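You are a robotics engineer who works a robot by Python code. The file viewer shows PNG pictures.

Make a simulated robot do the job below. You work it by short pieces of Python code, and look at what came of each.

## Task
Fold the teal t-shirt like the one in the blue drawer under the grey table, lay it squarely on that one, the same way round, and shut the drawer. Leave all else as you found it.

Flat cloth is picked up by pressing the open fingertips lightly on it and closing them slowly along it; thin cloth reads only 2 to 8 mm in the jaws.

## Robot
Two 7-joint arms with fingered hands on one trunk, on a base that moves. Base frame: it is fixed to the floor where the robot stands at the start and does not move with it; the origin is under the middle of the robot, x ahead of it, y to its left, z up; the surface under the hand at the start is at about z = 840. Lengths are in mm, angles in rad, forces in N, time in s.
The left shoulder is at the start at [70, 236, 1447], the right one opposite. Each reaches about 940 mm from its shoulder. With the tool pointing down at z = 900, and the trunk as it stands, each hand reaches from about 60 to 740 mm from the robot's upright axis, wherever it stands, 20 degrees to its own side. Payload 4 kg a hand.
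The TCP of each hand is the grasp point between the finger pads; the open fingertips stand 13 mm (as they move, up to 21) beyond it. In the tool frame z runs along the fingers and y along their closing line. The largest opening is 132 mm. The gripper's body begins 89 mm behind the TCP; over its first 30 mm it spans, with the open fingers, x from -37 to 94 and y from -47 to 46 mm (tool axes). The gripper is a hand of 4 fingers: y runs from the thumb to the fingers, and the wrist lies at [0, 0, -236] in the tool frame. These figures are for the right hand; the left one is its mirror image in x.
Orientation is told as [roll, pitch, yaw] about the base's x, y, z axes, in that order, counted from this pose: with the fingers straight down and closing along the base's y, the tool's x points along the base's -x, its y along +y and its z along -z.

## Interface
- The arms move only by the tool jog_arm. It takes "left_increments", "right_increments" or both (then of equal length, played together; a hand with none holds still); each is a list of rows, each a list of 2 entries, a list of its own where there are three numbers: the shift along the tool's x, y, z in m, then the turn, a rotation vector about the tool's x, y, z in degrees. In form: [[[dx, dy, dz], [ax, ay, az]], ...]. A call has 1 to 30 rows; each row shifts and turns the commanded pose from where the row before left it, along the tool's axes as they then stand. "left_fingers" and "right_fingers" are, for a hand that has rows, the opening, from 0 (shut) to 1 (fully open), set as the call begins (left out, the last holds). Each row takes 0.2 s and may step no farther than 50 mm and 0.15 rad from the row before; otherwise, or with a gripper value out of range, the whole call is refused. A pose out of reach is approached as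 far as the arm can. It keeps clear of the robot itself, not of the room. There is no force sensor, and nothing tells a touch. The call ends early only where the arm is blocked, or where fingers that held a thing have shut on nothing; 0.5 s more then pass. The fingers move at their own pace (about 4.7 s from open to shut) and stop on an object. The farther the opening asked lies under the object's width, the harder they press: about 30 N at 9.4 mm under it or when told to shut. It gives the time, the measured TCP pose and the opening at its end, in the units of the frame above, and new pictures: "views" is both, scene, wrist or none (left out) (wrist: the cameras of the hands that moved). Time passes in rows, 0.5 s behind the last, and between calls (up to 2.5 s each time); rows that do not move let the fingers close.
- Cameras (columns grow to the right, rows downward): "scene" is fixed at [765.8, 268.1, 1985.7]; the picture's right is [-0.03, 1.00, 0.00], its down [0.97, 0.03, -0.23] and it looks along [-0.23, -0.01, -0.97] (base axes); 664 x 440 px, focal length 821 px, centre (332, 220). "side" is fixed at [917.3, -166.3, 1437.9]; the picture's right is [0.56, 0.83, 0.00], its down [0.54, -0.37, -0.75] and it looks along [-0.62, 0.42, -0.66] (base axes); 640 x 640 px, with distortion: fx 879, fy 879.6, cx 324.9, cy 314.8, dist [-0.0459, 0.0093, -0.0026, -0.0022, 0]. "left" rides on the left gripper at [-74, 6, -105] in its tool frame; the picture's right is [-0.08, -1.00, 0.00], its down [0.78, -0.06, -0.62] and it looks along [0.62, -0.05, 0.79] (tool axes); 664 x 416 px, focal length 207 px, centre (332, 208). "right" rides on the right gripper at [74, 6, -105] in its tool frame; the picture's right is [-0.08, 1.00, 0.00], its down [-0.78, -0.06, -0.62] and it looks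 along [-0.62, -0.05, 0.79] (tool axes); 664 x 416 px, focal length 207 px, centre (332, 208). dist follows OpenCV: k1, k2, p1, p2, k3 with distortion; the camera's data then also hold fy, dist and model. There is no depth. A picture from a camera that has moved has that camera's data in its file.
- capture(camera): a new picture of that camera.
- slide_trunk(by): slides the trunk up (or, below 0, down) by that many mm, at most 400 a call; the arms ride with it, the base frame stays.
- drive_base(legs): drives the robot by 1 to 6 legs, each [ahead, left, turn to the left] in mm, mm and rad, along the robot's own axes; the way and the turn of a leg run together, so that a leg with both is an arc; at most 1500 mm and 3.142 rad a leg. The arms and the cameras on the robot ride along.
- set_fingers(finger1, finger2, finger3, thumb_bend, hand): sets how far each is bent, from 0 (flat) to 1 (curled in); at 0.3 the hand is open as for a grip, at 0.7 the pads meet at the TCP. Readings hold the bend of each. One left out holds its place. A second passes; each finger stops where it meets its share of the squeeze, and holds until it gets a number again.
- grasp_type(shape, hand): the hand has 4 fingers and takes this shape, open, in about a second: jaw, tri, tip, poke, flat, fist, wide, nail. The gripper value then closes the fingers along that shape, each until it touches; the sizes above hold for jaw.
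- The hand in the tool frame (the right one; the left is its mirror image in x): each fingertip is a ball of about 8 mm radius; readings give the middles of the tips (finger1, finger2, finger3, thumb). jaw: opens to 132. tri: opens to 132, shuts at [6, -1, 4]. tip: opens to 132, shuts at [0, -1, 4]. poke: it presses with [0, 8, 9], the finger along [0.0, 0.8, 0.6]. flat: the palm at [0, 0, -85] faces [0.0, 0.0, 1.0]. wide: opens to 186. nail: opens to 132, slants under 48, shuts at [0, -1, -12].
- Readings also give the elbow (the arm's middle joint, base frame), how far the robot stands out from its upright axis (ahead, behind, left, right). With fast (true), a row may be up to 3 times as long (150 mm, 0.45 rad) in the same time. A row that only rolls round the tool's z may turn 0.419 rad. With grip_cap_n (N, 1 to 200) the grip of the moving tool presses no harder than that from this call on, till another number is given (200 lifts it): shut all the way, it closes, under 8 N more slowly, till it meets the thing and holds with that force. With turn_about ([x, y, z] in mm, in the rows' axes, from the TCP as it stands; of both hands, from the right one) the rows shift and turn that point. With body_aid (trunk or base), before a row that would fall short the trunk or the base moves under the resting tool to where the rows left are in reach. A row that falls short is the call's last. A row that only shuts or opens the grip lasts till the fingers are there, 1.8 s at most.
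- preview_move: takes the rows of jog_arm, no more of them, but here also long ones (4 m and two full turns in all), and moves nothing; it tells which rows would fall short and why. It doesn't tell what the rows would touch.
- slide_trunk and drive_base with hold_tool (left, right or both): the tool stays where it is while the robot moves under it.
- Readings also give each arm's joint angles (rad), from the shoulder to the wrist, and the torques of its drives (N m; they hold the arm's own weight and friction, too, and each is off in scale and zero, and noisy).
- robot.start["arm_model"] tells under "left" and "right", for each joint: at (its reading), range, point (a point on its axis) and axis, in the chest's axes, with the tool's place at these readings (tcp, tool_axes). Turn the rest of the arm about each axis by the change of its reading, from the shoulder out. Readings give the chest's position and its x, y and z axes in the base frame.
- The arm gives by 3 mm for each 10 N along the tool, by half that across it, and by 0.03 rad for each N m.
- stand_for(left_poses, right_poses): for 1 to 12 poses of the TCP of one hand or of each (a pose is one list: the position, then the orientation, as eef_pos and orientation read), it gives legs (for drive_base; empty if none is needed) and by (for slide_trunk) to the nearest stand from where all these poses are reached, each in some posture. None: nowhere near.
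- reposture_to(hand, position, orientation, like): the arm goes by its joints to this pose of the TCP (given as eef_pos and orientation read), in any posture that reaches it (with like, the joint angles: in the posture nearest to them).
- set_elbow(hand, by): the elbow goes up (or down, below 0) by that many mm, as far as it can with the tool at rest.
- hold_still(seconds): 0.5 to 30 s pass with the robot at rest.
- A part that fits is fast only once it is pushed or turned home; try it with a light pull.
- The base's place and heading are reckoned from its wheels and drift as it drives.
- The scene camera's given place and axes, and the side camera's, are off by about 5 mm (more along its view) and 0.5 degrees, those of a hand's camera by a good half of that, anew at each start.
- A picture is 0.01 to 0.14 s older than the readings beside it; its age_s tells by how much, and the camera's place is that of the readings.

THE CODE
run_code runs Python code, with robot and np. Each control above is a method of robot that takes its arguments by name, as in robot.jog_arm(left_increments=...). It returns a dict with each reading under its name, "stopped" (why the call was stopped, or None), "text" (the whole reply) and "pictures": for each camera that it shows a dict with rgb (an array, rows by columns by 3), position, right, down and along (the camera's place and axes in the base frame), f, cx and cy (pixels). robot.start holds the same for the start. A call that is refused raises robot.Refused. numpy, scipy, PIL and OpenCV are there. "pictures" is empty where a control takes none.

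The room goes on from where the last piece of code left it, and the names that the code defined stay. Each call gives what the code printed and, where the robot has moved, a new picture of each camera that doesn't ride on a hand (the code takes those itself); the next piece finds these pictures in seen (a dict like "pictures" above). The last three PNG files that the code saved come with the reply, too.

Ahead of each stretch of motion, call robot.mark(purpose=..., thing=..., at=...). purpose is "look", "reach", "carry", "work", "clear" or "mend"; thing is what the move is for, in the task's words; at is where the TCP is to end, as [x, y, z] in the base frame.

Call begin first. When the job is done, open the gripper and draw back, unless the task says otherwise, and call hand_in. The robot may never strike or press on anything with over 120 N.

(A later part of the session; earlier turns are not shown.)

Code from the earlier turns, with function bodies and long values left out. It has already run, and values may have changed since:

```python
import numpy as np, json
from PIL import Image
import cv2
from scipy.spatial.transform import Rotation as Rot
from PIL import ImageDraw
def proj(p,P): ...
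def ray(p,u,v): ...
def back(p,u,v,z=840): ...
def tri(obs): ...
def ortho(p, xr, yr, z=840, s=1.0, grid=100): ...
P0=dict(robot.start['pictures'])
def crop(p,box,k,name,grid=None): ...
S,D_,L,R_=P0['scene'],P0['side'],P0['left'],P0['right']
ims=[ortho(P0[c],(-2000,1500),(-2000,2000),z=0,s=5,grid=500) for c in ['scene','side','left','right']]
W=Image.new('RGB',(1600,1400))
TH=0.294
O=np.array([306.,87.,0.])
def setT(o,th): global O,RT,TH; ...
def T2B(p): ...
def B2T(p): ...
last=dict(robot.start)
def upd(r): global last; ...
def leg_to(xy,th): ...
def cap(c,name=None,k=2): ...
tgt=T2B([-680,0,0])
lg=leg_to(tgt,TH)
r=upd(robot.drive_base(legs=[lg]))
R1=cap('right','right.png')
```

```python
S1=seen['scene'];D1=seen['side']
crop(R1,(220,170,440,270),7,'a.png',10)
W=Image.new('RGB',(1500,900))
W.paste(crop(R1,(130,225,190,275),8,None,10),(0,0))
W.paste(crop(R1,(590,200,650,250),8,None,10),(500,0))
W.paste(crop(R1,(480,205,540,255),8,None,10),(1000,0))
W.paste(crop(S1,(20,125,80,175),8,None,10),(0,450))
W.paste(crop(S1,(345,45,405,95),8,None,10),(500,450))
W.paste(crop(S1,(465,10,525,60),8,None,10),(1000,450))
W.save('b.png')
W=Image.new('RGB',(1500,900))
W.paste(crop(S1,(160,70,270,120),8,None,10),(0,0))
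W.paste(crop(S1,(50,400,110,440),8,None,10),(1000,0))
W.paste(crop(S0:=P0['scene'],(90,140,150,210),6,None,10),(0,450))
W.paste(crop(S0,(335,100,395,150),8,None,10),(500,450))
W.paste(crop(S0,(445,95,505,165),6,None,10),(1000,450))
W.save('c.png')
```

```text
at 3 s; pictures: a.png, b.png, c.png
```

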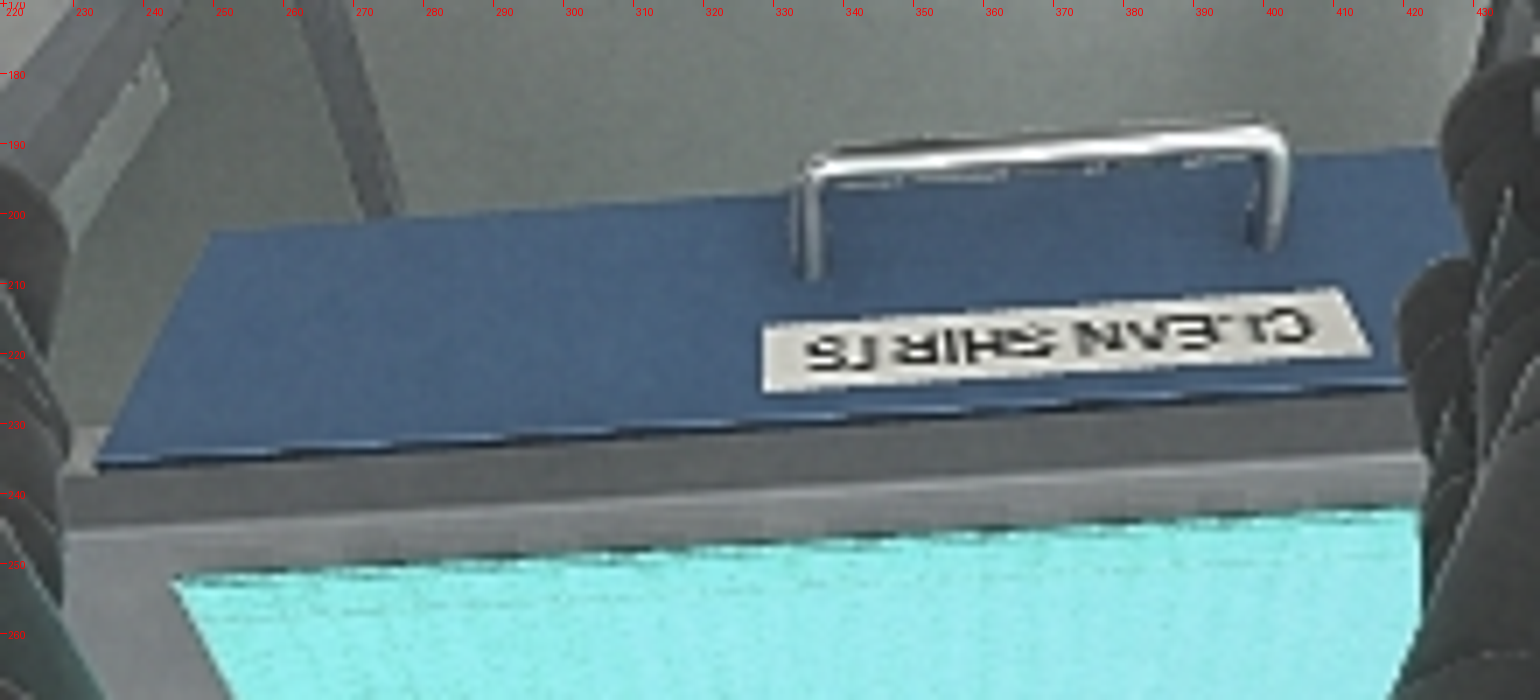

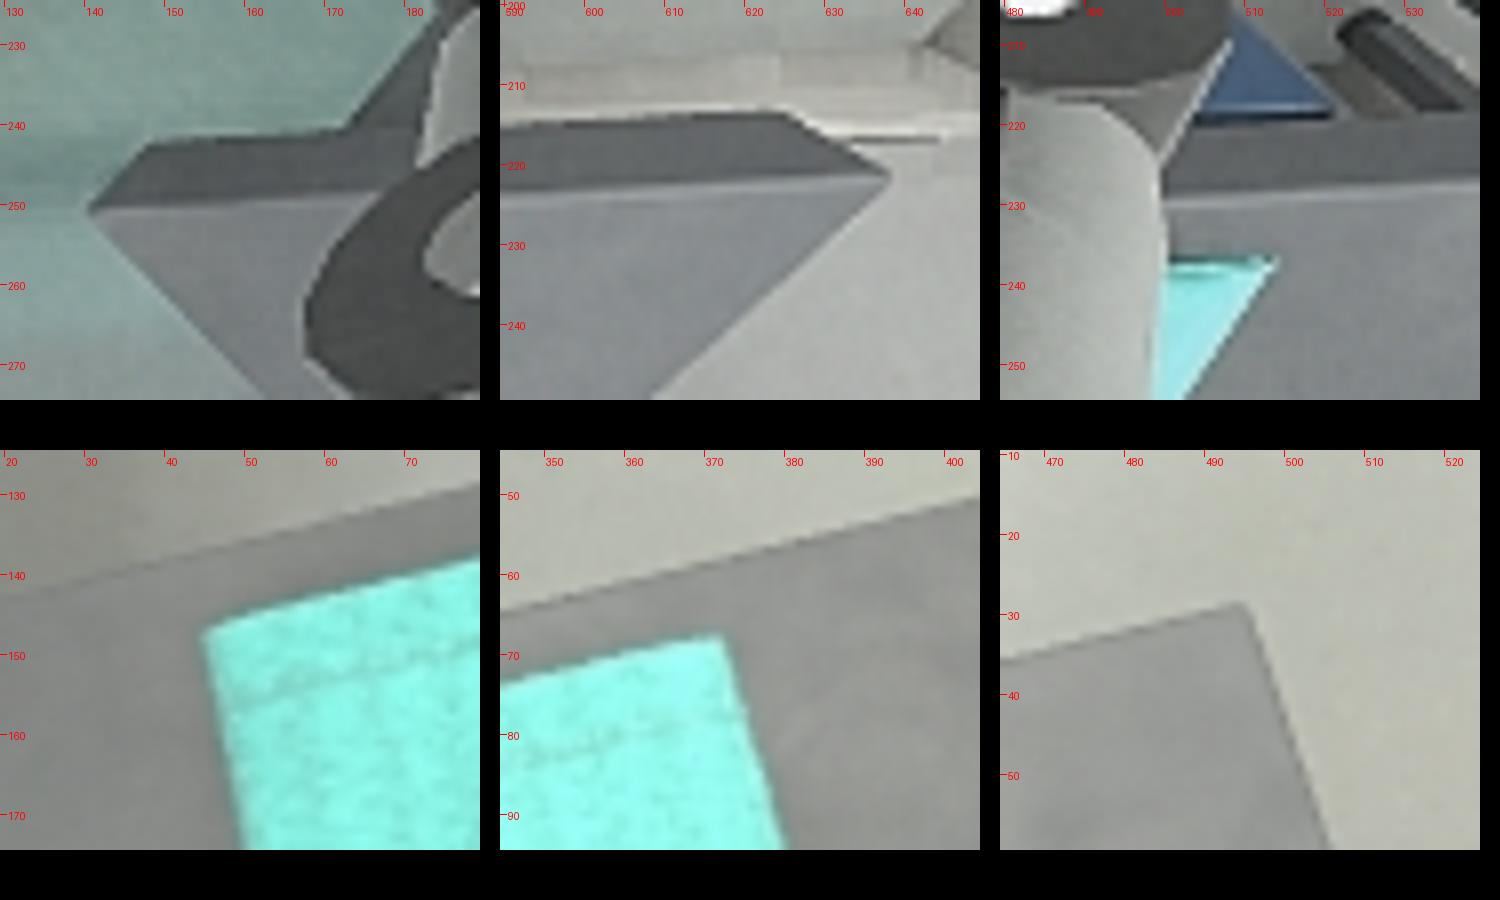

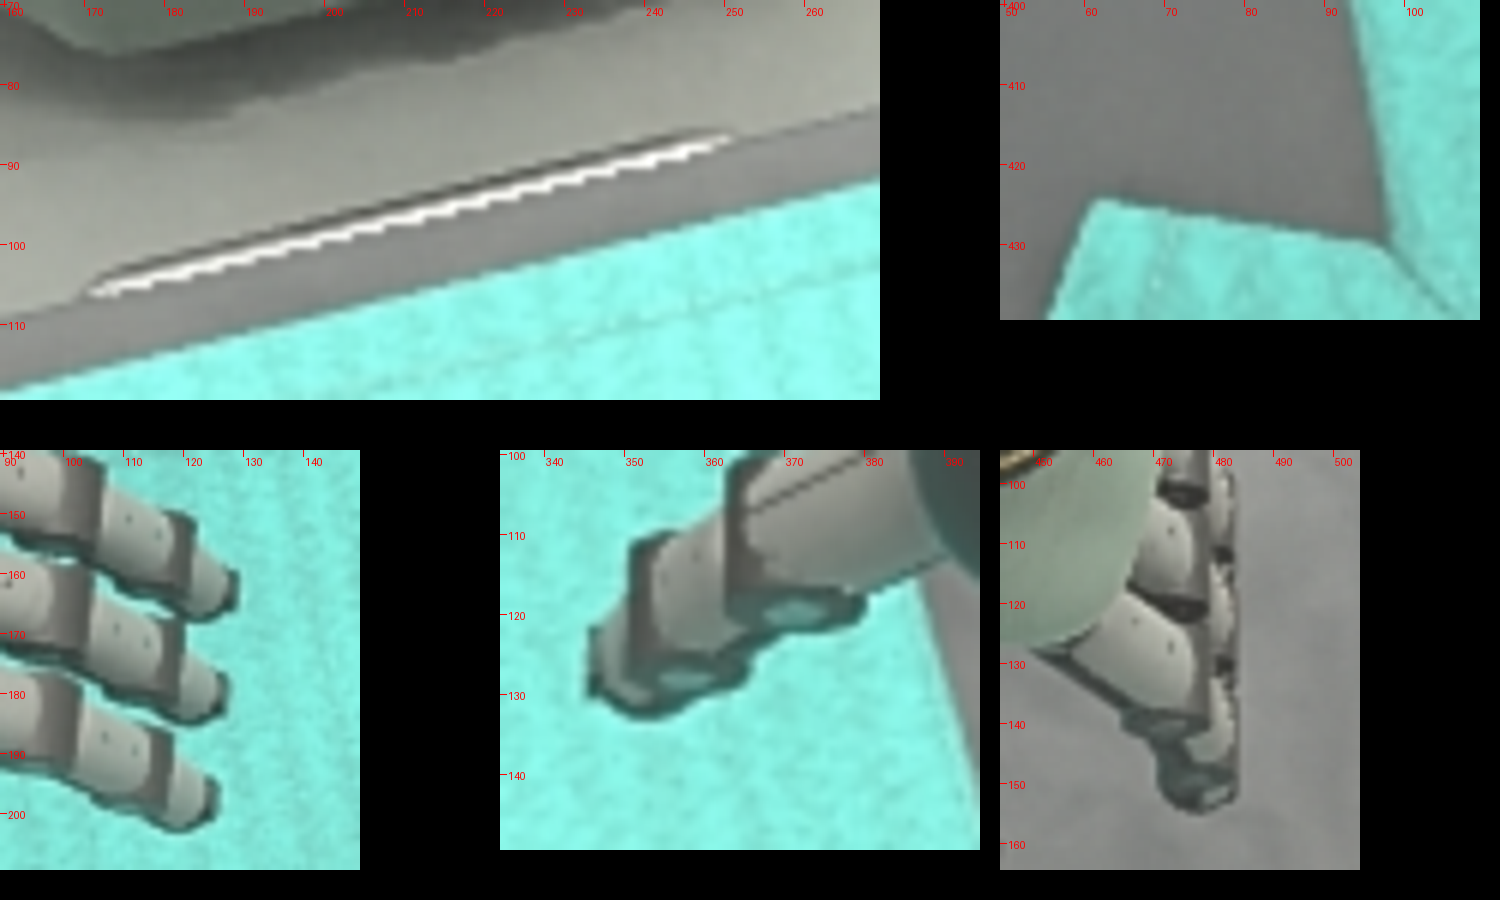

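```python
from scipy.optimize import least_squares
R0M=np.diag([-1.,1,-1])
def Rof(o): return Rot.from_euler('xyz',o).as_matrix()@R0M
def ori(R): return Rot.from_matrix(R@R0M.T).as_euler('xyz')
def pose(h,r=None):
    r=r or last
    return np.array(r[h+'_eef_pos'],float),Rof(r[h+'_orientation'])
print(pose('right',robot.start)[1])
def tips(h,r=None):
    r=r or last; p,R=pose(h,r); return p+np.array(r[h+'_fingertips'])@R.T
def corr(p,d):
    # d: shift (3, camera axes), turn (3, camera axes)
    q=dict(p); C=np.stack([p['right'],p['down'],p['along']],1)
    u,_,vt=np.linalg.svd(C); C=u@vt
    q['position']=p['position']+C@d[:3]; C2=C@Rot.from_rotvec(d[3:]).as_matrix()
    q['right'],q['down'],q['along']=C2.T
    if 'dist' not in p: q['cx']=p['cx']-.5;q['cy']=p['cy']-.5
    return q
def drift(p,d,c):
    q=dict(p);Rz=Rot.from_euler('z',d[2]).as_matrix();c=np.array([c[0],c[1],0])
    q['position']=Rz@(p['position']-c)+c+[d[0],d[1],0]
    for k in('right','down','along'): q[k]=Rz@p[k]
    return q
tR=tips('right',robot.start);tL=tips('left',robot.start)
OBS=[('S','hemR',44.5,147),('S','hemL',372.3,67.2),('S','NL',495,28.3),('S','apR',98,430),('S','slR',61.3,424),('S','apL',452,336),('S','hR',171.5,106.5),('S','hL',250,87.5),
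('R1','NR',140.3,250.7),('R1','NL',638.5,221.2),('R1','hemR',244,252.3),('R1','hemL',514.3,236.7),('R1','hR',335,193.5),('R1','hL',401.5,188.7),
('R0','NR',88,107),('R0','hemR',239.5,46),('R0','apR',358,275.5),('R0','slR',334.5,275.3),('R0','apL',659,208),
('L0','hemL',347,208.5),('L0','NL',256.5,228.5),('L0','hemR',647,158),('D','hemL',354,224),('D','NL',439,154)]
KN=[('S',tR[0],122.5,162),('S',tR[1],121,179.5),('S',tR[2],119,197),('S',tL[3],353,127),('S',tL[0],477,148.5),('D',tR[2],197,373),('D',tL[3],443,135)]
names=['hemR','hemL','NL','NR','apR','slR','apL','hR','hL']
init=dict(hemR=(394,-145),hemL=(245,332),NL=(175,520),NR=(437,-345),apR=(794,-41),slR=(790,-92),apL=(648,434),hR=(290,0),hL=(255,120))
def unpack(x):
    cams={'S':corr(P0['scene'],x[0:6]),'D':corr(P0['side'],x[6:12]),'L0':corr(P0['left'],x[12:18]),'R0':corr(P0['right'],x[18:24]),'R1':drift(corr(R1,x[18:24]),x[24:27],(-344,-110))}
    pts={}
    for i,n in enumerate(names):
        z=x[28] if n[0]=='h' and n[1] in 'RL' else (x[27] if n in('NL','NR') else x[27]+3)
        pts[n]=np.array([x[29+2*i],x[30+2*i],z])
    return cams,pts
def res(x):
    cams,pts=unpack(x);r=[]
    for c,n,u,v in OBS: r+=list((proj(cams[c],pts[n])[0]-[u,v])/0.8)
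    for c,Pk,u,v in KN: r+=list((proj(cams[c],Pk)[0]-[u,v])/3.5)
    sg=np.r_[[5,5,8,.009,.009,.009]*2,[4,4,4,.007,.007,.007]*2,5,5,.008]
    r+=list(x[:27]/sg); r.append((x[27]-840)/10)
    return np.array(r)
x0=np.r_[np.zeros(27),840,750,np.array([init[n] for n in names]).ravel()]
sol=least_squares(res,x0); x=sol.x
np.set_printoptions(precision=3,suppress=True,linewidth=160)
print(x[:24].reshape(4,6),x[24:29]);print(res(x))
cams,pts=unpack(x)
for n in names: print(n,pts[n],B2T(pts[n]))
e=pts['NL']-pts['NR'];print(np.linalg.norm(e),np.arctan2(-e[0],e[1]),(pts['NL']+pts['NR'])/2)
```

```text
[[-0.9999695  -0.00602489 -0.00496983]
 [-0.00599989  0.99996935 -0.00502989]
 [ 0.00499998 -0.00499992 -0.999975  ]]
[[ 4.686 -3.534 -9.446  0.002  0.011 -0.003]
 [ 1.529  3.815 -7.122 -0.003 -0.002 -0.007]
 [ 2.186 -2.294 -1.21   0.003  0.004  0.002]
 [ 3.92  -2.208 -5.674 -0.001  0.002  0.01 ]] [ -1.176   1.168   0.002 837.182 744.245]
[ 0.488  0.433 -0.075 -0.139 -0.266  0.504 -0.315  0.034 -0.248  0.163  0.446 -0.455 -0.851  0.144  0.885 -0.436 -0.428  0.322  0.462  0.828 -0.327  0.2
  0.378 -0.478  1.12  -0.018 -1.189  0.11   0.254 -0.22  -0.178 -0.204  0.487 -0.181  0.355 -0.567 -0.451  0.158  0.264 -0.005 -0.115 -0.258  0.047  0.012
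  0.302  0.61  -0.531 -0.574 -0.338 -0.243 -0.472 -0.362 -0.38  -0.237  0.965 -0.385  0.816 -0.324 -0.472  0.504  1.319 -0.47   0.937 -0.707 -1.181  0.214
  1.203 -0.362  0.306  0.763 -0.89  -0.32  -0.271 -0.82   0.546 -0.574 -0.303  0.481  0.54   0.24   0.98  -0.552 -1.418 -0.105  0.312  1.416 -0.235  0.234
  0.254 -0.282]
hemR [ 393.342 -149.364  840.182] [  15.1   -251.533  840.182]
hemL [247.074 329.659 840.182] [ 13.921 249.322 840.182]
NL [174.615 517.112 837.182] [ -1.108 449.73  837.182]
NR [ 434.088 -346.699  837.182] [  -3.087 -452.208  837.182]
apR [792.747 -31.19  840.182] [ 431.613 -254.17   840.182]
slR [786.706 -81.66  840.182] [ 411.205 -300.723  840.182]
apL [647.85  451.299 840.182] [432.75  249.606 840.182]
hR [285.817  10.266 744.245] [-41.553 -67.593 744.245]
hL [247.128 137.283 744.245] [-41.775  65.186 744.245]
901.9395586475392 0.2918063708168518 [304.352  85.206 837.182]
at 3 s; pictures: none, as the robot has not moved
```

```python
from scipy.spatial.transform import Slerp
setT((304.4,85.2),0.292)
CAL={'scene':x[0:6].copy(),'side':x[6:12].copy(),'left':x[12:18].copy(),'right':x[18:24].copy()}
def cc(c,p): return corr(p,CAL[c])
AM=robot.start['arm_model']
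def fk(h,q,full=False):
    m=AM[h];R=np.eye(3);t=np.zeros(3);P=[];A=[]
    for i in range(7):
        a=np.array(m['axis'][i]);a=a/np.linalg.norm(a);p=np.array(m['point'][i])
        P.append(R@p+t);A.append(R@a)
        Ri=Rot.from_rotvec(a*(q[i]-m['at'][i])).as_matrix()
        t=R@(p-Ri@p)+t;R=R@Ri
    tcp=R@np.array(m['tcp'])+t;Rt=R@np.array(m['tool_axes']).T
    return (tcp,Rt,np.array(P),np.array(A)) if full else (tcp,Rt)
def chest(r=None):
    r=r or last; return np.array(r['chest position'],float),np.array(r['chest axes'],float).T
def ik(h,p,R,q0,ch=None,it=100,mid=0.0):
    c,C=ch or chest();p=C.T@(p-c);R=C.T@R;q=np.array(q0,float);rg=np.array(AM[h]['range'])
    for k in range(it):
        t,Rt,P,A=fk(h,q,True)
        e=np.r_[(p-t)/300,Rot.from_matrix(R@Rt.T).as_rotvec()]
        J=np.r_[np.cross(A,t-P).T/300,A.T]
        Jp=J.T@np.linalg.inv(J@J.T+1e-3*np.eye(6))
        s=(q-rg.mean(1))/((rg[:,1]-rg[:,0])/2)
        dq=Jp@e-mid*(np.eye(7)-Jp@J)@(s**5)
        n=np.abs(dq).max()
        if n>.3:dq*=.3/n
        q=np.clip(q+dq,rg[:,0]+.02,rg[:,1]-.02)
        if np.linalg.norm(e)<1e-3 and n<2e-3:break
    t,Rt=fk(h,q)
    return q,np.linalg.norm(p-t),np.linalg.norm(Rot.from_matrix(R@Rt.T).as_rotvec())
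for h in('left','right'):
    c,C=chest();t,Rt=fk(h,last[h+'_joint angles']);print(h,c+C@t,last[h+'_eef_pos'],ori(C@Rt))
def RTool(z,y):
    # tool axes from directions in the table frame
    z=np.array(z,float);z/=np.linalg.norm(z);y=np.array(y,float);y-=z*(y@z);y/=np.linalg.norm(y)
    return RT@np.stack([np.cross(y,z),y,z],1)
def rows_from(start,poses):
    p,R=start;rows=[]
    for p2,R2 in poses:
        rows.append([[float(v) for v in R.T@(p2-p)/1000],[float(v) for v in np.degrees(Rot.from_matrix(R.T@R2).as_rotvec())]]);p,R=p2,R2
    return rows
def seg(a,b,n,ease=True):
    sl=Slerp([0,1],Rot.from_matrix([a[1],b[1]]));out=[]
    for k in range(1,n+1):
        s=k/n
        if ease: s=0.6*s+0.4*(3*s*s-2*s**3)
        out.append((a[0]+(b[0]-a[0])*s,sl(s).as_matrix()))
    return out
def nrows(a,b,v=40,w=.12):
    return max(1,int(np.ceil(max(np.linalg.norm(b[0]-a[0])/v,np.linalg.norm(Rot.from_matrix(a[1].T@b[1]).as_rotvec())/w))))
def show(r=None):
    r=r or last
    print('t',r['time'],'stopped',r['stopped'],'base',r['robot x, y, heading'],'chest',r['chest position'])
    for h in('left','right'):
        p,R=pose(h,r);print(h,'T',B2T(p).round(1),'z',(RT.T@R[:,2]).round(3),'y',(RT.T@R[:,1]).round(3),'w',r[h+'_grip_width'],'q',r[h+'_joint angles'],'elb',B2T(r[h+'_elbow']).round(0))
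show()
R1c=cc('right',R1)
def onplane(p,u,v,ax,val):
    o=B2T(p['position']);d=RT.T@ray(p,u,v);return o+d*(val-o[ax])/d[ax]
for n,(u,v) in dict(tl=(233,235),bl=(249.5,202.5),tr=(521,218),post1=(334.5,207.5),post2=(400,203.5)).items(): print(n,onplane(R1c,u,v,0,0))
a=np.radians(30)
RH=RTool([np.cos(a),0,-np.sin(a)],[np.sin(a),0,np.cos(a)])
for dz in (0,-100,-150,-200,-250):
    c,C=chest();ch=(c+[0,0,dz],C);q=last['right_joint angles']
    print(dz)
    for u in(-120,-36,-200,-300,-400):
        q,e,er=ik('right',T2B([u,-5,744]),RH,q,ch,mid=.1);print('  ',u,q,round(e,1),round(er,3))
```

```text
left [ -55.506  370.326 1057.799] [-53.3, 372.4, 1056.0] [ 0.007 -0.002  0.289]
right [129.515 -42.76  994.213] [131.0, -40.0, 992.9] [-0.005  0.002  0.289]
t 2.9 stopped None base [-344.1, -109.6, 0.281] chest [-345.4, -105.1, 1446.2]
left T [-259.9  378.  1056. ] z [-0.002  0.005 -1.   ] y [0.002 1.    0.005] w 132.0 q [-0.888, 2.192, 0.346, 2.079, -0.848, 0.045, -2.231] elb [-425.  513. 1557.]
right T [-202.1  -70.   992.9] z [-0.005 -0.007 -1.   ] y [-0.     1.    -0.007] w 132.0 q [0.173, -0.108, -0.326, 1.792, -0.12, -1.998, -1.124] elb [-523. -185. 1113.]
tl [   0.    -279.632  808.689]
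bl [   0.    -280.866  699.062]
tr [  0.    271.136 811.429]
post1 [  0.    -74.993 741.501]
post2 [  0.     67.338 743.065]
0
   -120 [ 0.191 -0.292 -0.46   0.497  0.539  0.224  0.241] 0.0 0.0
   -36 [ 0.402 -0.381  0.49   0.355 -0.003  0.389 -0.627] 36.2 0.027
   -200 [-0.039 -0.181 -0.68   0.8    0.671  0.114  0.306] 0.0 0.0
   -300 [-0.212 -0.09  -0.871  0.946  0.843  0.1    0.38 ] 0.0 0.0
   -400 [-0.379 -0.072 -0.926  0.977  0.948  0.211  0.402] 0.0 0.0
-100
   -120 [ 0.079 -0.008 -0.902  1.171  0.751 -0.33   0.319] 0.0 0.0
   -36 [ 0.362 -0.019 -1.072  0.884  0.662 -0.426  0.638] 0.0 0.0
   -200 [ 0.046  0.124 -1.197  1.309  0.988 -0.434  0.406] 0.0 0.0
   -300 [-0.25   0.105 -1.079  1.452  1.019 -0.211  0.213] 0.0 0.0
   -400 [-0.472  0.105 -1.073  1.497  1.06  -0.015  0.167] 0.0 0.0
-150
   -120 [ 0.064  0.042 -0.926  1.379  0.809 -0.46   0.217] 0.0 0.0
   -36 [ 0.32   0.041 -1.017  1.137  0.693 -0.544  0.48 ] 0.0 0.0
   -200 [-0.027  0.133 -1.103  1.521  1.004 -0.466  0.198] 0.0 0.0
   -300 [-0.314  0.118 -1.047  1.658  1.034 -0.253  0.042] 0.0 0.0
   -400 [-0.533  0.135 -1.08   1.702  1.079 -0.053  0.016] 0.0 0.0
-200
   -120 [ 0.041  0.047 -0.906  1.553  0.862 -0.553  0.072] 0.0 0.0
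   -36 [ 0.3    0.07  -0.98   1.327  0.735 -0.653  0.346] 0.0 0.0
   -200 [-0.089  0.111 -1.03   1.701  1.029 -0.502 -0.001] 0.0 0.0
   -300 [-0.372  0.106 -1.025  1.838  1.056 -0.289 -0.129] 0.0 0.0
   -400 [-0.589  0.144 -1.095  1.884  1.102 -0.078 -0.137] 0.0 0.0
-250
   -120 [ 0.024  0.021 -0.879  1.7    0.927 -0.629 -0.096] 0.0 0.0
   -36 [ 0.3    0.079 -0.956  1.478  0.795 -0.758  0.216] 0.0 0.0
   -200 [-0.14   0.061 -0.974  1.856  1.065 -0.537 -0.204] 0.0 0.0
   -300 [-0.426  0.068 -1.013  1.998  1.081 -0.316 -0.31 ] 0.0 0.0
   -400 [-0.64   0.135 -1.122  2.047  1.128 -0.091 -0.298] 0.0 0.0
at 3 s; pictures: none, as the robot has not moved
```

```python
CMD={h:pose(h) for h in('left','right')}
def jog(left=None,right=None,lf=None,rf=None,views='none',**kw):
    n=max(len(left or []),len(right or []));r=None
    L=(list(left)+[left[-1]]*(n-len(left))) if left else None
    R=(list(right)+[right[-1]]*(n-len(right))) if right else None
    nc=int(np.ceil(n/30));sz=int(np.ceil(n/nc))
    for i in range(0,n,sz):
        a=dict(kw)
        if L: a['left_increments']=rows_from(CMD['left'],L[i:i+sz])
        if R: a['right_increments']=rows_from(CMD['right'],R[i:i+sz])
        if lf is not None:a['left_fingers']=float(lf)
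        if rf is not None:a['right_fingers']=float(rf)
        if i+sz>=n and views!='none':a['views']=views
        r=upd(robot.jog_arm(**a))
        if L:CMD['left']=L[i:i+sz][-1]
        if R:CMD['right']=R[i:i+sz][-1]
        if r['stopped']:
            print('STOPPED',r['stopped']);sync();break
    for h,X in(('left',L),('right',R)):
        if X:
            p,Rm=pose(h);print(h,'err(T)',(RT.T@(p-CMD[h][0])).round(1),'rot',(RT.T@Rot.from_matrix(Rm@CMD[h][1].T).as_rotvec()).round(3))
    return r
def sync(hs=('left','right')):
    for h in hs: CMD[h]=pose(h)
def prev(left=None,right=None):
    a={}
    if left:a['left_increments']=rows_from(CMD['left'],left)
    if right:a['right_increments']=rows_from(CMD['right'],right)
    r=robot.preview_move(**a);print(r['text']);return r
def mark(purpose,thing,p): robot.mark(purpose=purpose,thing=thing,at=[float(v) for v in p])
hg=T2B([-36,-2,742]);pre=hg-RH[:,2]*70
mark('reach','blue drawer handle',hg)
upd(robot.slide_trunk(by=-120));sync();show()
path=seg(CMD['right'],(pre,RH),nrows(CMD['right'],(pre,RH)))
print(len(path));prev(right=path)
```

```text
t 5.0 stopped None base [-344.0, -109.5, 0.281] chest [-344.5, -105.0, 1326.5]
left T [-259.4  377.6  936.2] z [-0.002  0.005 -1.   ] y [0.002 1.    0.005] w 132.0 q [-0.887, 2.192, 0.346, 2.08, -0.848, 0.045, -2.231] elb [-425.  513. 1437.]
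right T [-201.8  -70.2  873.3] z [-0.005 -0.005 -1.   ] y [-0.     1.    -0.005] w 132.0 q [0.171, -0.108, -0.328, 1.794, -0.117, -1.998, -1.126] elb [-523. -186.  993.]
16
every row is in reach
right fingertips at the last pose, as now bent (base frame): [[245.0, 88.0, 839.0], [252.0, 66.0, 839.0], [258.0, 44.0, 839.0], [180.0, 45.0, 710.0]]
at 5 s; pictures: scene, side
```

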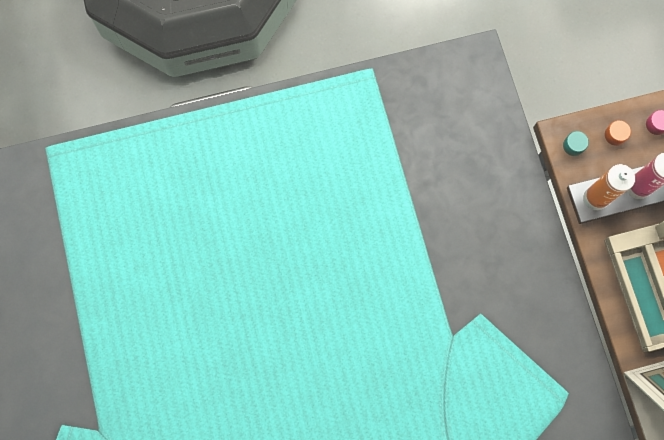

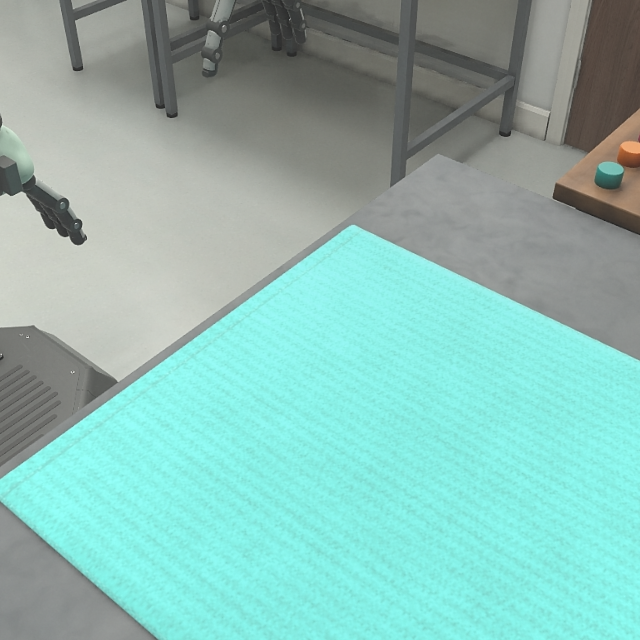

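```python
r=jog(right=path,rf=0.33);show();print(last['right_fingertips'])
R2=cc('right',cap('right','right.png'))
hb=[T2B([-41,v,744]) for v in(-67,0,65)]
print(proj(R2,np.array(hb))[0]*2)
```

```text
right err(T) [-0.1 -1.1 -0.3] rot [-0.005 -0.002  0.002]
t 9.2 stopped None base [-344.0, -109.5, 0.281] chest [-344.8, -104.7, 1326.3]
left T [-259.3  378.   935.6] z [-0.002  0.005 -1.   ] y [0.002 1.    0.005] w 132.0 q [-0.888, 2.194, 0.347, 2.079, -0.848, 0.045, -2.229] elb [-425.  513. 1437.]
right T [-96.7  -3.1 776.7] z [ 0.867 -0.001 -0.498] y [0.498 0.005 0.867] w 44.0 q [-0.03, -0.122, -0.637, 1.368, 0.642, -0.328, -0.007] elb [-595. -172.  984.]
[[23.1, 29.0, 5.1], [0.2, 30.0, 5.4], [-22.2, 30.1, 5.3], [0.0, -31.2, 2.9]]
[[661.13  428.051]
 [648.914 312.615]
 [630.326 136.946]]
at 9 s; pictures: scene, side, right.png
```

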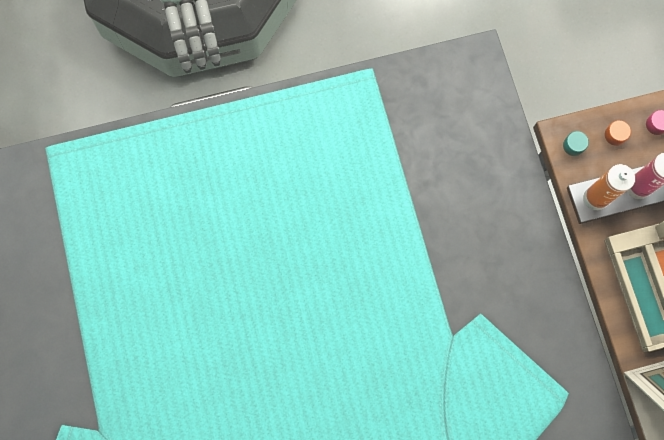

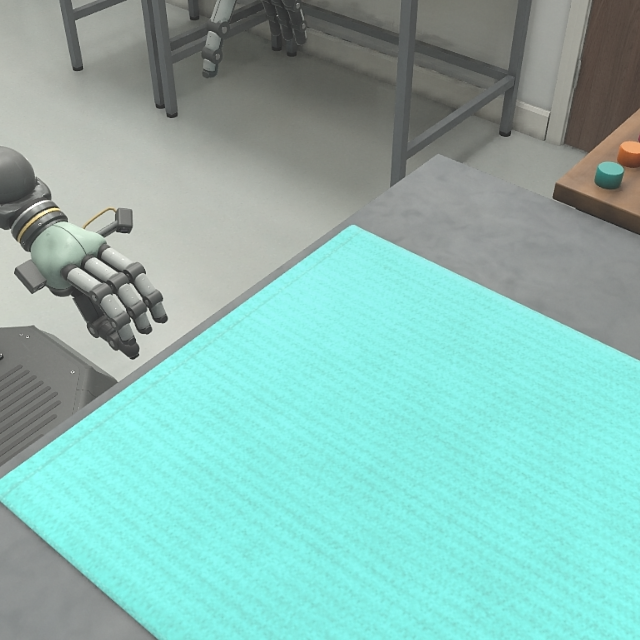

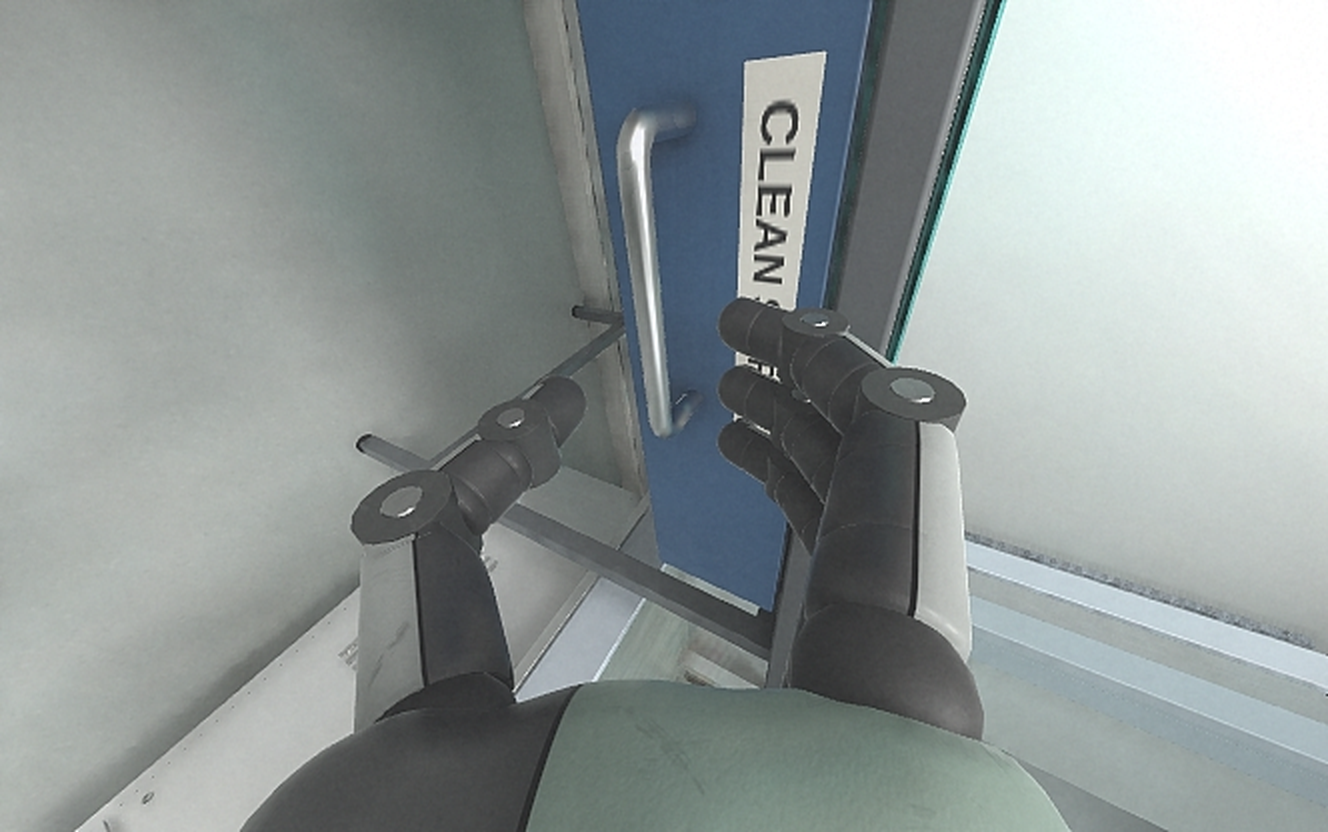

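```python
Sc=cc('scene',S1)
for obs in ([(R2,316.5,62.5),(R1c,401.5,188.7),(Sc,250,87.5)],[(R2,332.5,214),(R1c,335,193.5),(Sc,171.5,106.5)],[(R2,343,58.5),(R1c,400,203.5)],[(R2,346,200),(R1c,334.5,207.5)]):
    X,e=tri(obs);print(B2T(X),e)
hg=T2B([-37,-2,742])
r=jog(right=seg(CMD['right'],(hg,RH),4));
r=jog(right=[CMD['right']],rf=0.0);show();print(last['right_fingertips'])
R3=cc('right',cap('right','right.png'))
```

```text
[-39.152  66.29  744.314] [1.9331065052906735, 0.7820669086167985, 1.2325724459048628]
[-39.112 -68.14  744.903] [0.31309805652280237, 2.8691916972929614, 2.8805161330014197]
[ -1.255  67.129 745.164] [0.535954809759666, 0.5359548097595374]
[ -1.336 -75.03  742.924] [0.2131258503228824, 0.21312585032289297]
right err(T) [ 0.1 -1.  -0.2] rot [-0.005 -0.002 -0.   ]
right err(T) [ 0.  -2.1 -5.8] rot [-0.009  0.005  0.001]
t 13.4 stopped None base [-343.9, -109.5, 0.281] chest [-342.5, -104.1, 1326.1]
left T [-258.4  377.9  935.1] z [-0.003  0.005 -1.   ] y [0.003 1.    0.005] w 132.0 q [-0.885, 2.19, 0.346, 2.084, -0.85, 0.044, -2.229] elb [-425.  514. 1437.]
right T [-37.   -4.1 736.2] z [ 0.863 -0.004 -0.504] y [0.504 0.008 0.863] w 3.2 q [0.206, -0.115, -0.714, 1.014, 0.604, -0.295, 0.253] elb [-517. -174.  996.]
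[[23.6, -0.9, 1.2], [0.3, 5.3, 4.1], [-22.9, 0.2, 2.0], [-0.1, -6.0, 0.4]]
at 13 s; pictures: scene, side, right.png
```

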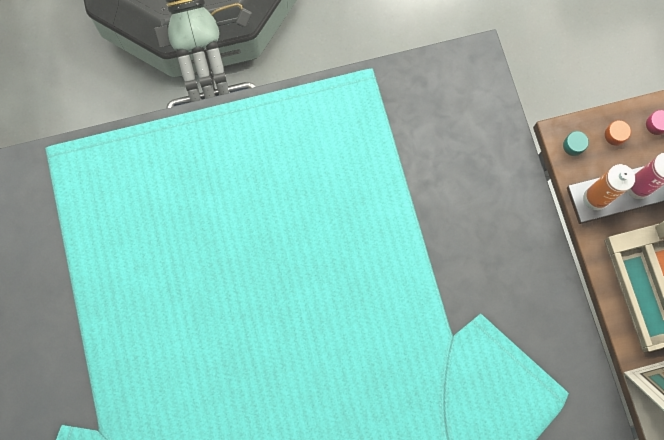

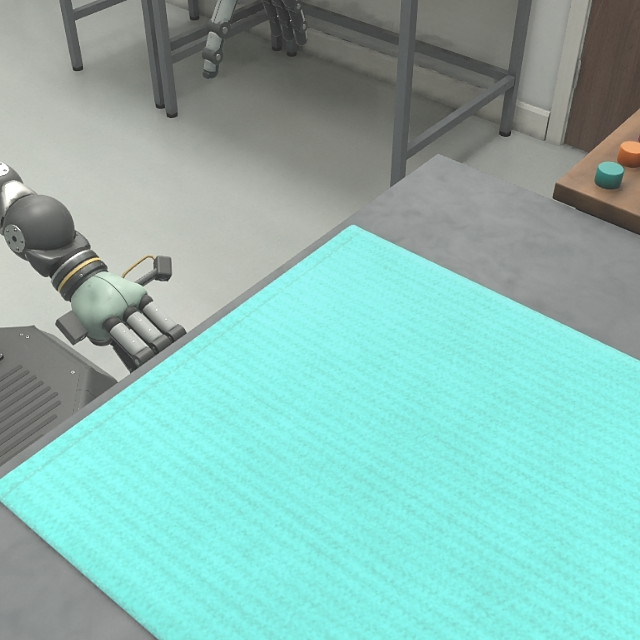

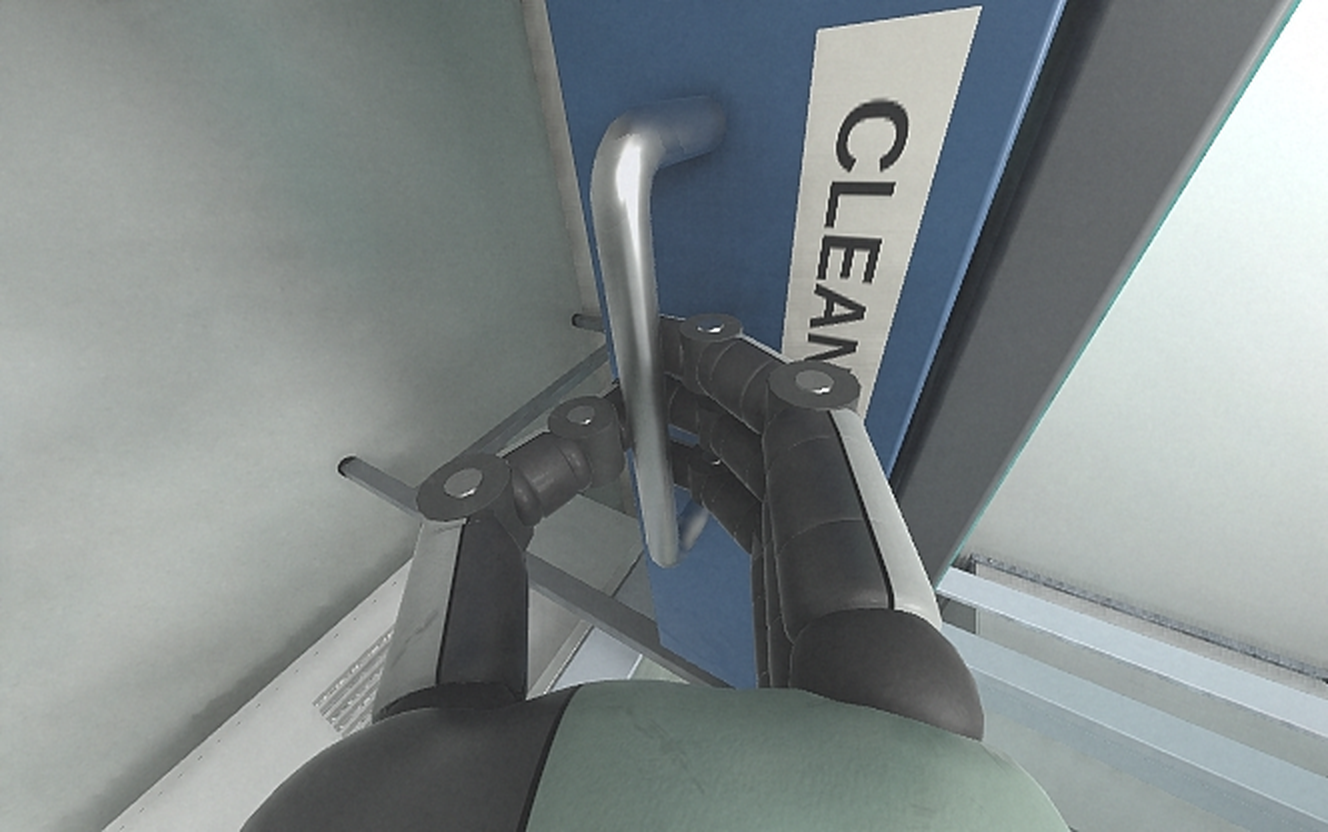

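```python
h1=T2B([-297,-3,739]);mark('work','blue drawer',h1)
r=jog(right=seg(CMD['right'],(h1,RH),11));show();print(last['right_fingertips'],last['right_joint torques'])
L3=cc('left',cap('left','left.png'));R3=cc('right',cap('right','right.png'))
```

```text
right err(T) [ 0.1 -1.1 -3.3] rot [-0.003  0.003 -0.   ]
t 16.1 stopped None base [-344.0, -109.5, 0.281] chest [-345.2, -105.2, 1326.2]
left T [-259.1  378.   935.4] z [-0.001  0.005 -1.   ] y [0.003 1.    0.005] w 132.0 q [-0.89, 2.194, 0.347, 2.077, -0.848, 0.047, -2.231] elb [-424.  512. 1437.]
right T [-296.9   -4.1  735.7] z [ 0.864 -0.002 -0.503] y [0.503 0.002 0.864] w 0.0 q [-0.335, 0.066, -0.96, 1.524, 0.937, -0.162, 0.103] elb [-709. -230.  992.]
[[23.1, -3.3, 0.9], [-0.5, 5.9, 4.8], [-23.3, -3.2, 1.5], [-0.2, -4.7, 0.7]] [0.31, -6.24, -1.92, 13.32, 0.8, 1.34, -0.04]
at 16 s; pictures: scene, side, left.png, right.png
```

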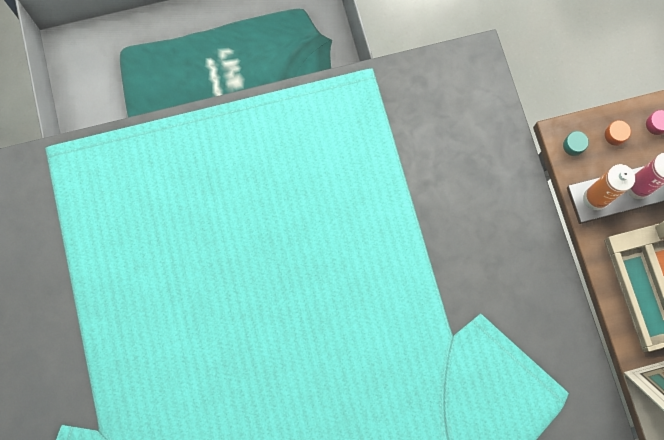

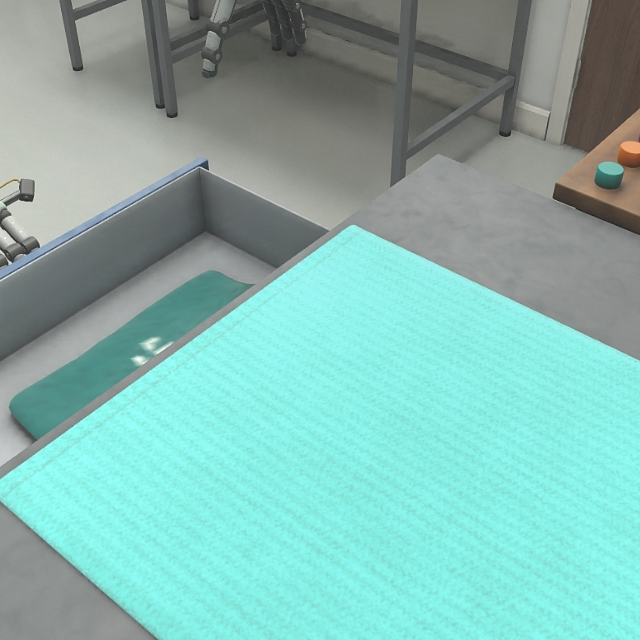

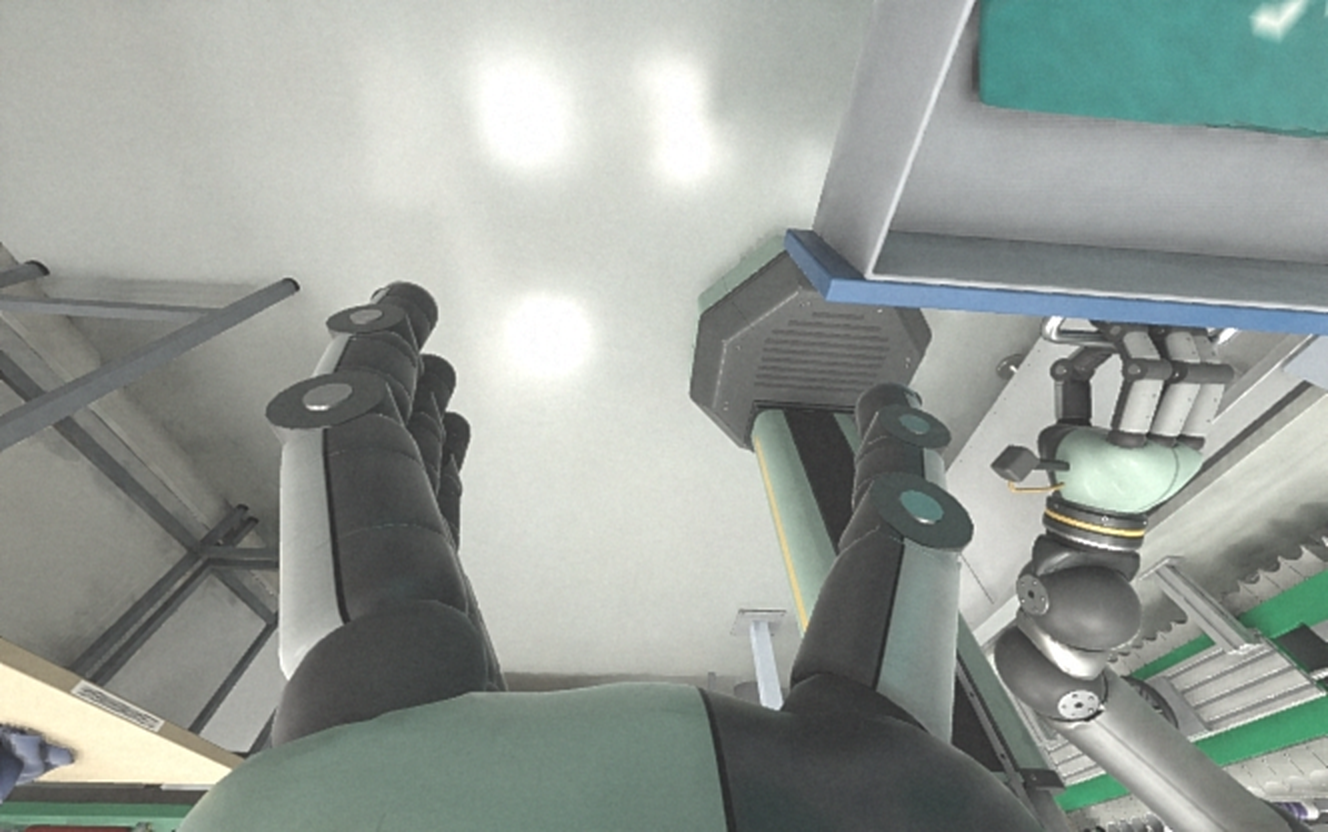

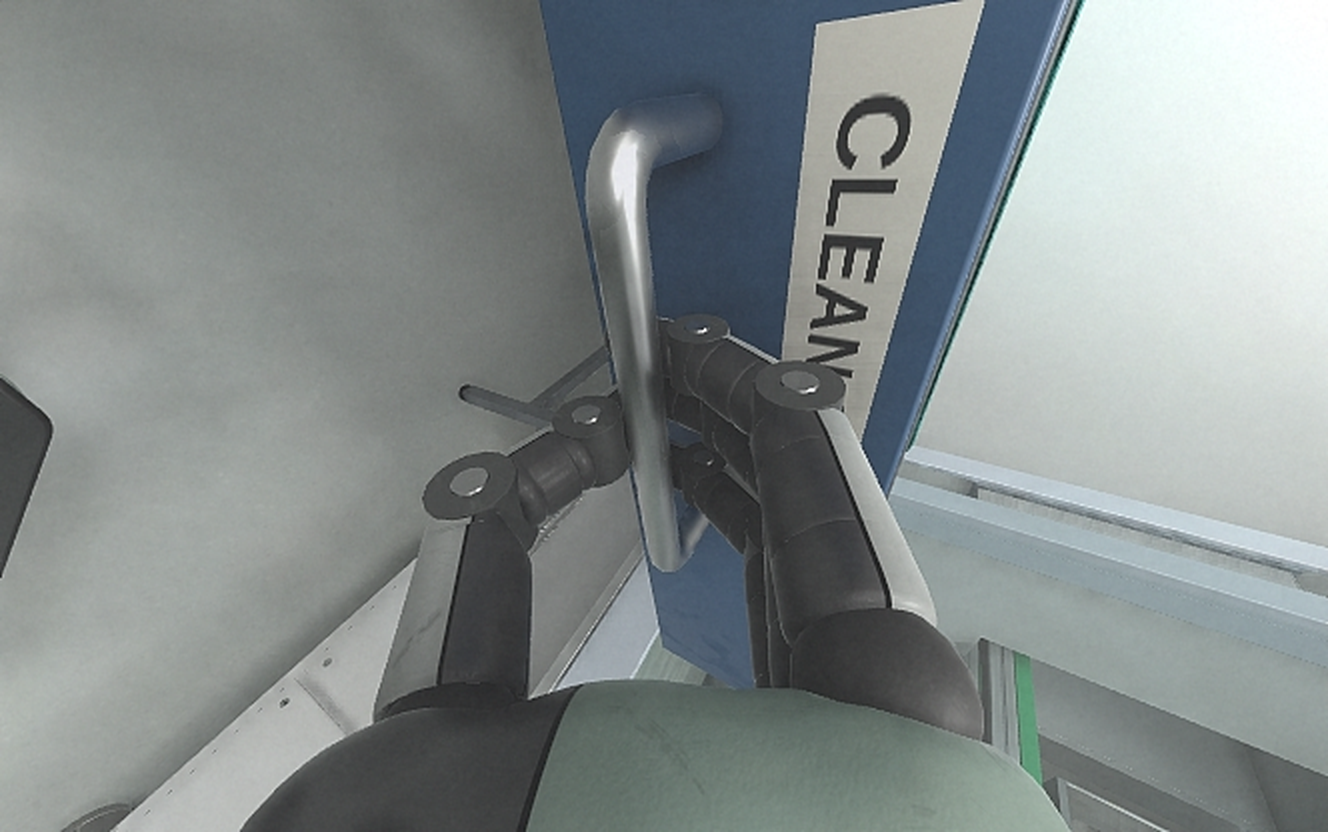

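```python
def orthoT(p,ur,vr,z=840,s=1.0,grid=50,name=None,gain=1.0):
    us=np.arange(ur[1],ur[0],-s); vs=np.arange(vr[1],vr[0],-s)
    U,V=np.meshgrid(us,vs,indexing='ij')
    uv,zz=proj(p,T2B(np.stack([U,V,np.full_like(U,z,dtype=float)],-1)))
    uv[zz<=0]=-100
    im=cv2.remap(p['rgb'],uv[...,0].astype(np.float32),uv[...,1].astype(np.float32),cv2.INTER_CUBIC)
    I=Image.fromarray(np.clip(im*gain,0,255).astype(np.uint8));D=ImageDraw.Draw(I,'RGBA')
    if grid:
        for u in range(int(np.ceil(ur[0]/grid))*grid,ur[1],grid):
            r=(ur[1]-u)/s; D.line([(0,r),(I.width,r)],fill=(255,0,0,70),width=1); D.text((2,r+1),str(u),fill=(255,255,0))
        for v in range(int(np.ceil(vr[0]/grid))*grid,vr[1],grid):
            c=(vr[1]-v)/s; D.line([(c,0),(c,I.height)],fill=(255,0,0,70),width=1); D.text((c+1,2),str(v),fill=(255,255,0))
    if name:I.save(name)
    return I
S3=cc('scene',seen['scene']);D3=cc('side',seen['side'])
for o in([(S3,121,51),(D3,10,405)],[(S3,303,9),(D3,213,270),(L3,492,50)]):
    X,e=tri(o);print(B2T(X),e)
X,e=tri([(S3,41,29),(D3,-10,-10)])
print('floor corner',B2T(tri([(D3,206,231),(L3,445,116)])[0]),'top corner',B2T(tri([(D3,200,169),(L3,435,137)])[0]))
W=Image.new('RGB',(1200,1500))
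for i,p in enumerate((S3,D3,L3)): W.paste(orthoT(p,(-260,-10),(-300,300),z=720,s=.5),(0,500*i))
W.save('o.png')
crop(S3,(100,0,360,130),6,'a.png',20);crop(D3,(0,250,270,450),5,'b.png',20)
```

```text
[-168.909 -129.084  718.878] [0.876833094911263, 0.8768330949112197]
[-168.271  185.579  719.389] [1.454521684032816, 2.247026103895563, 3.6238791678427966]
floor corner [-235.002  226.699  735.217] top corner [-253.562  257.978  805.396]
at 16 s; pictures: o.png, a.png, b.png
```

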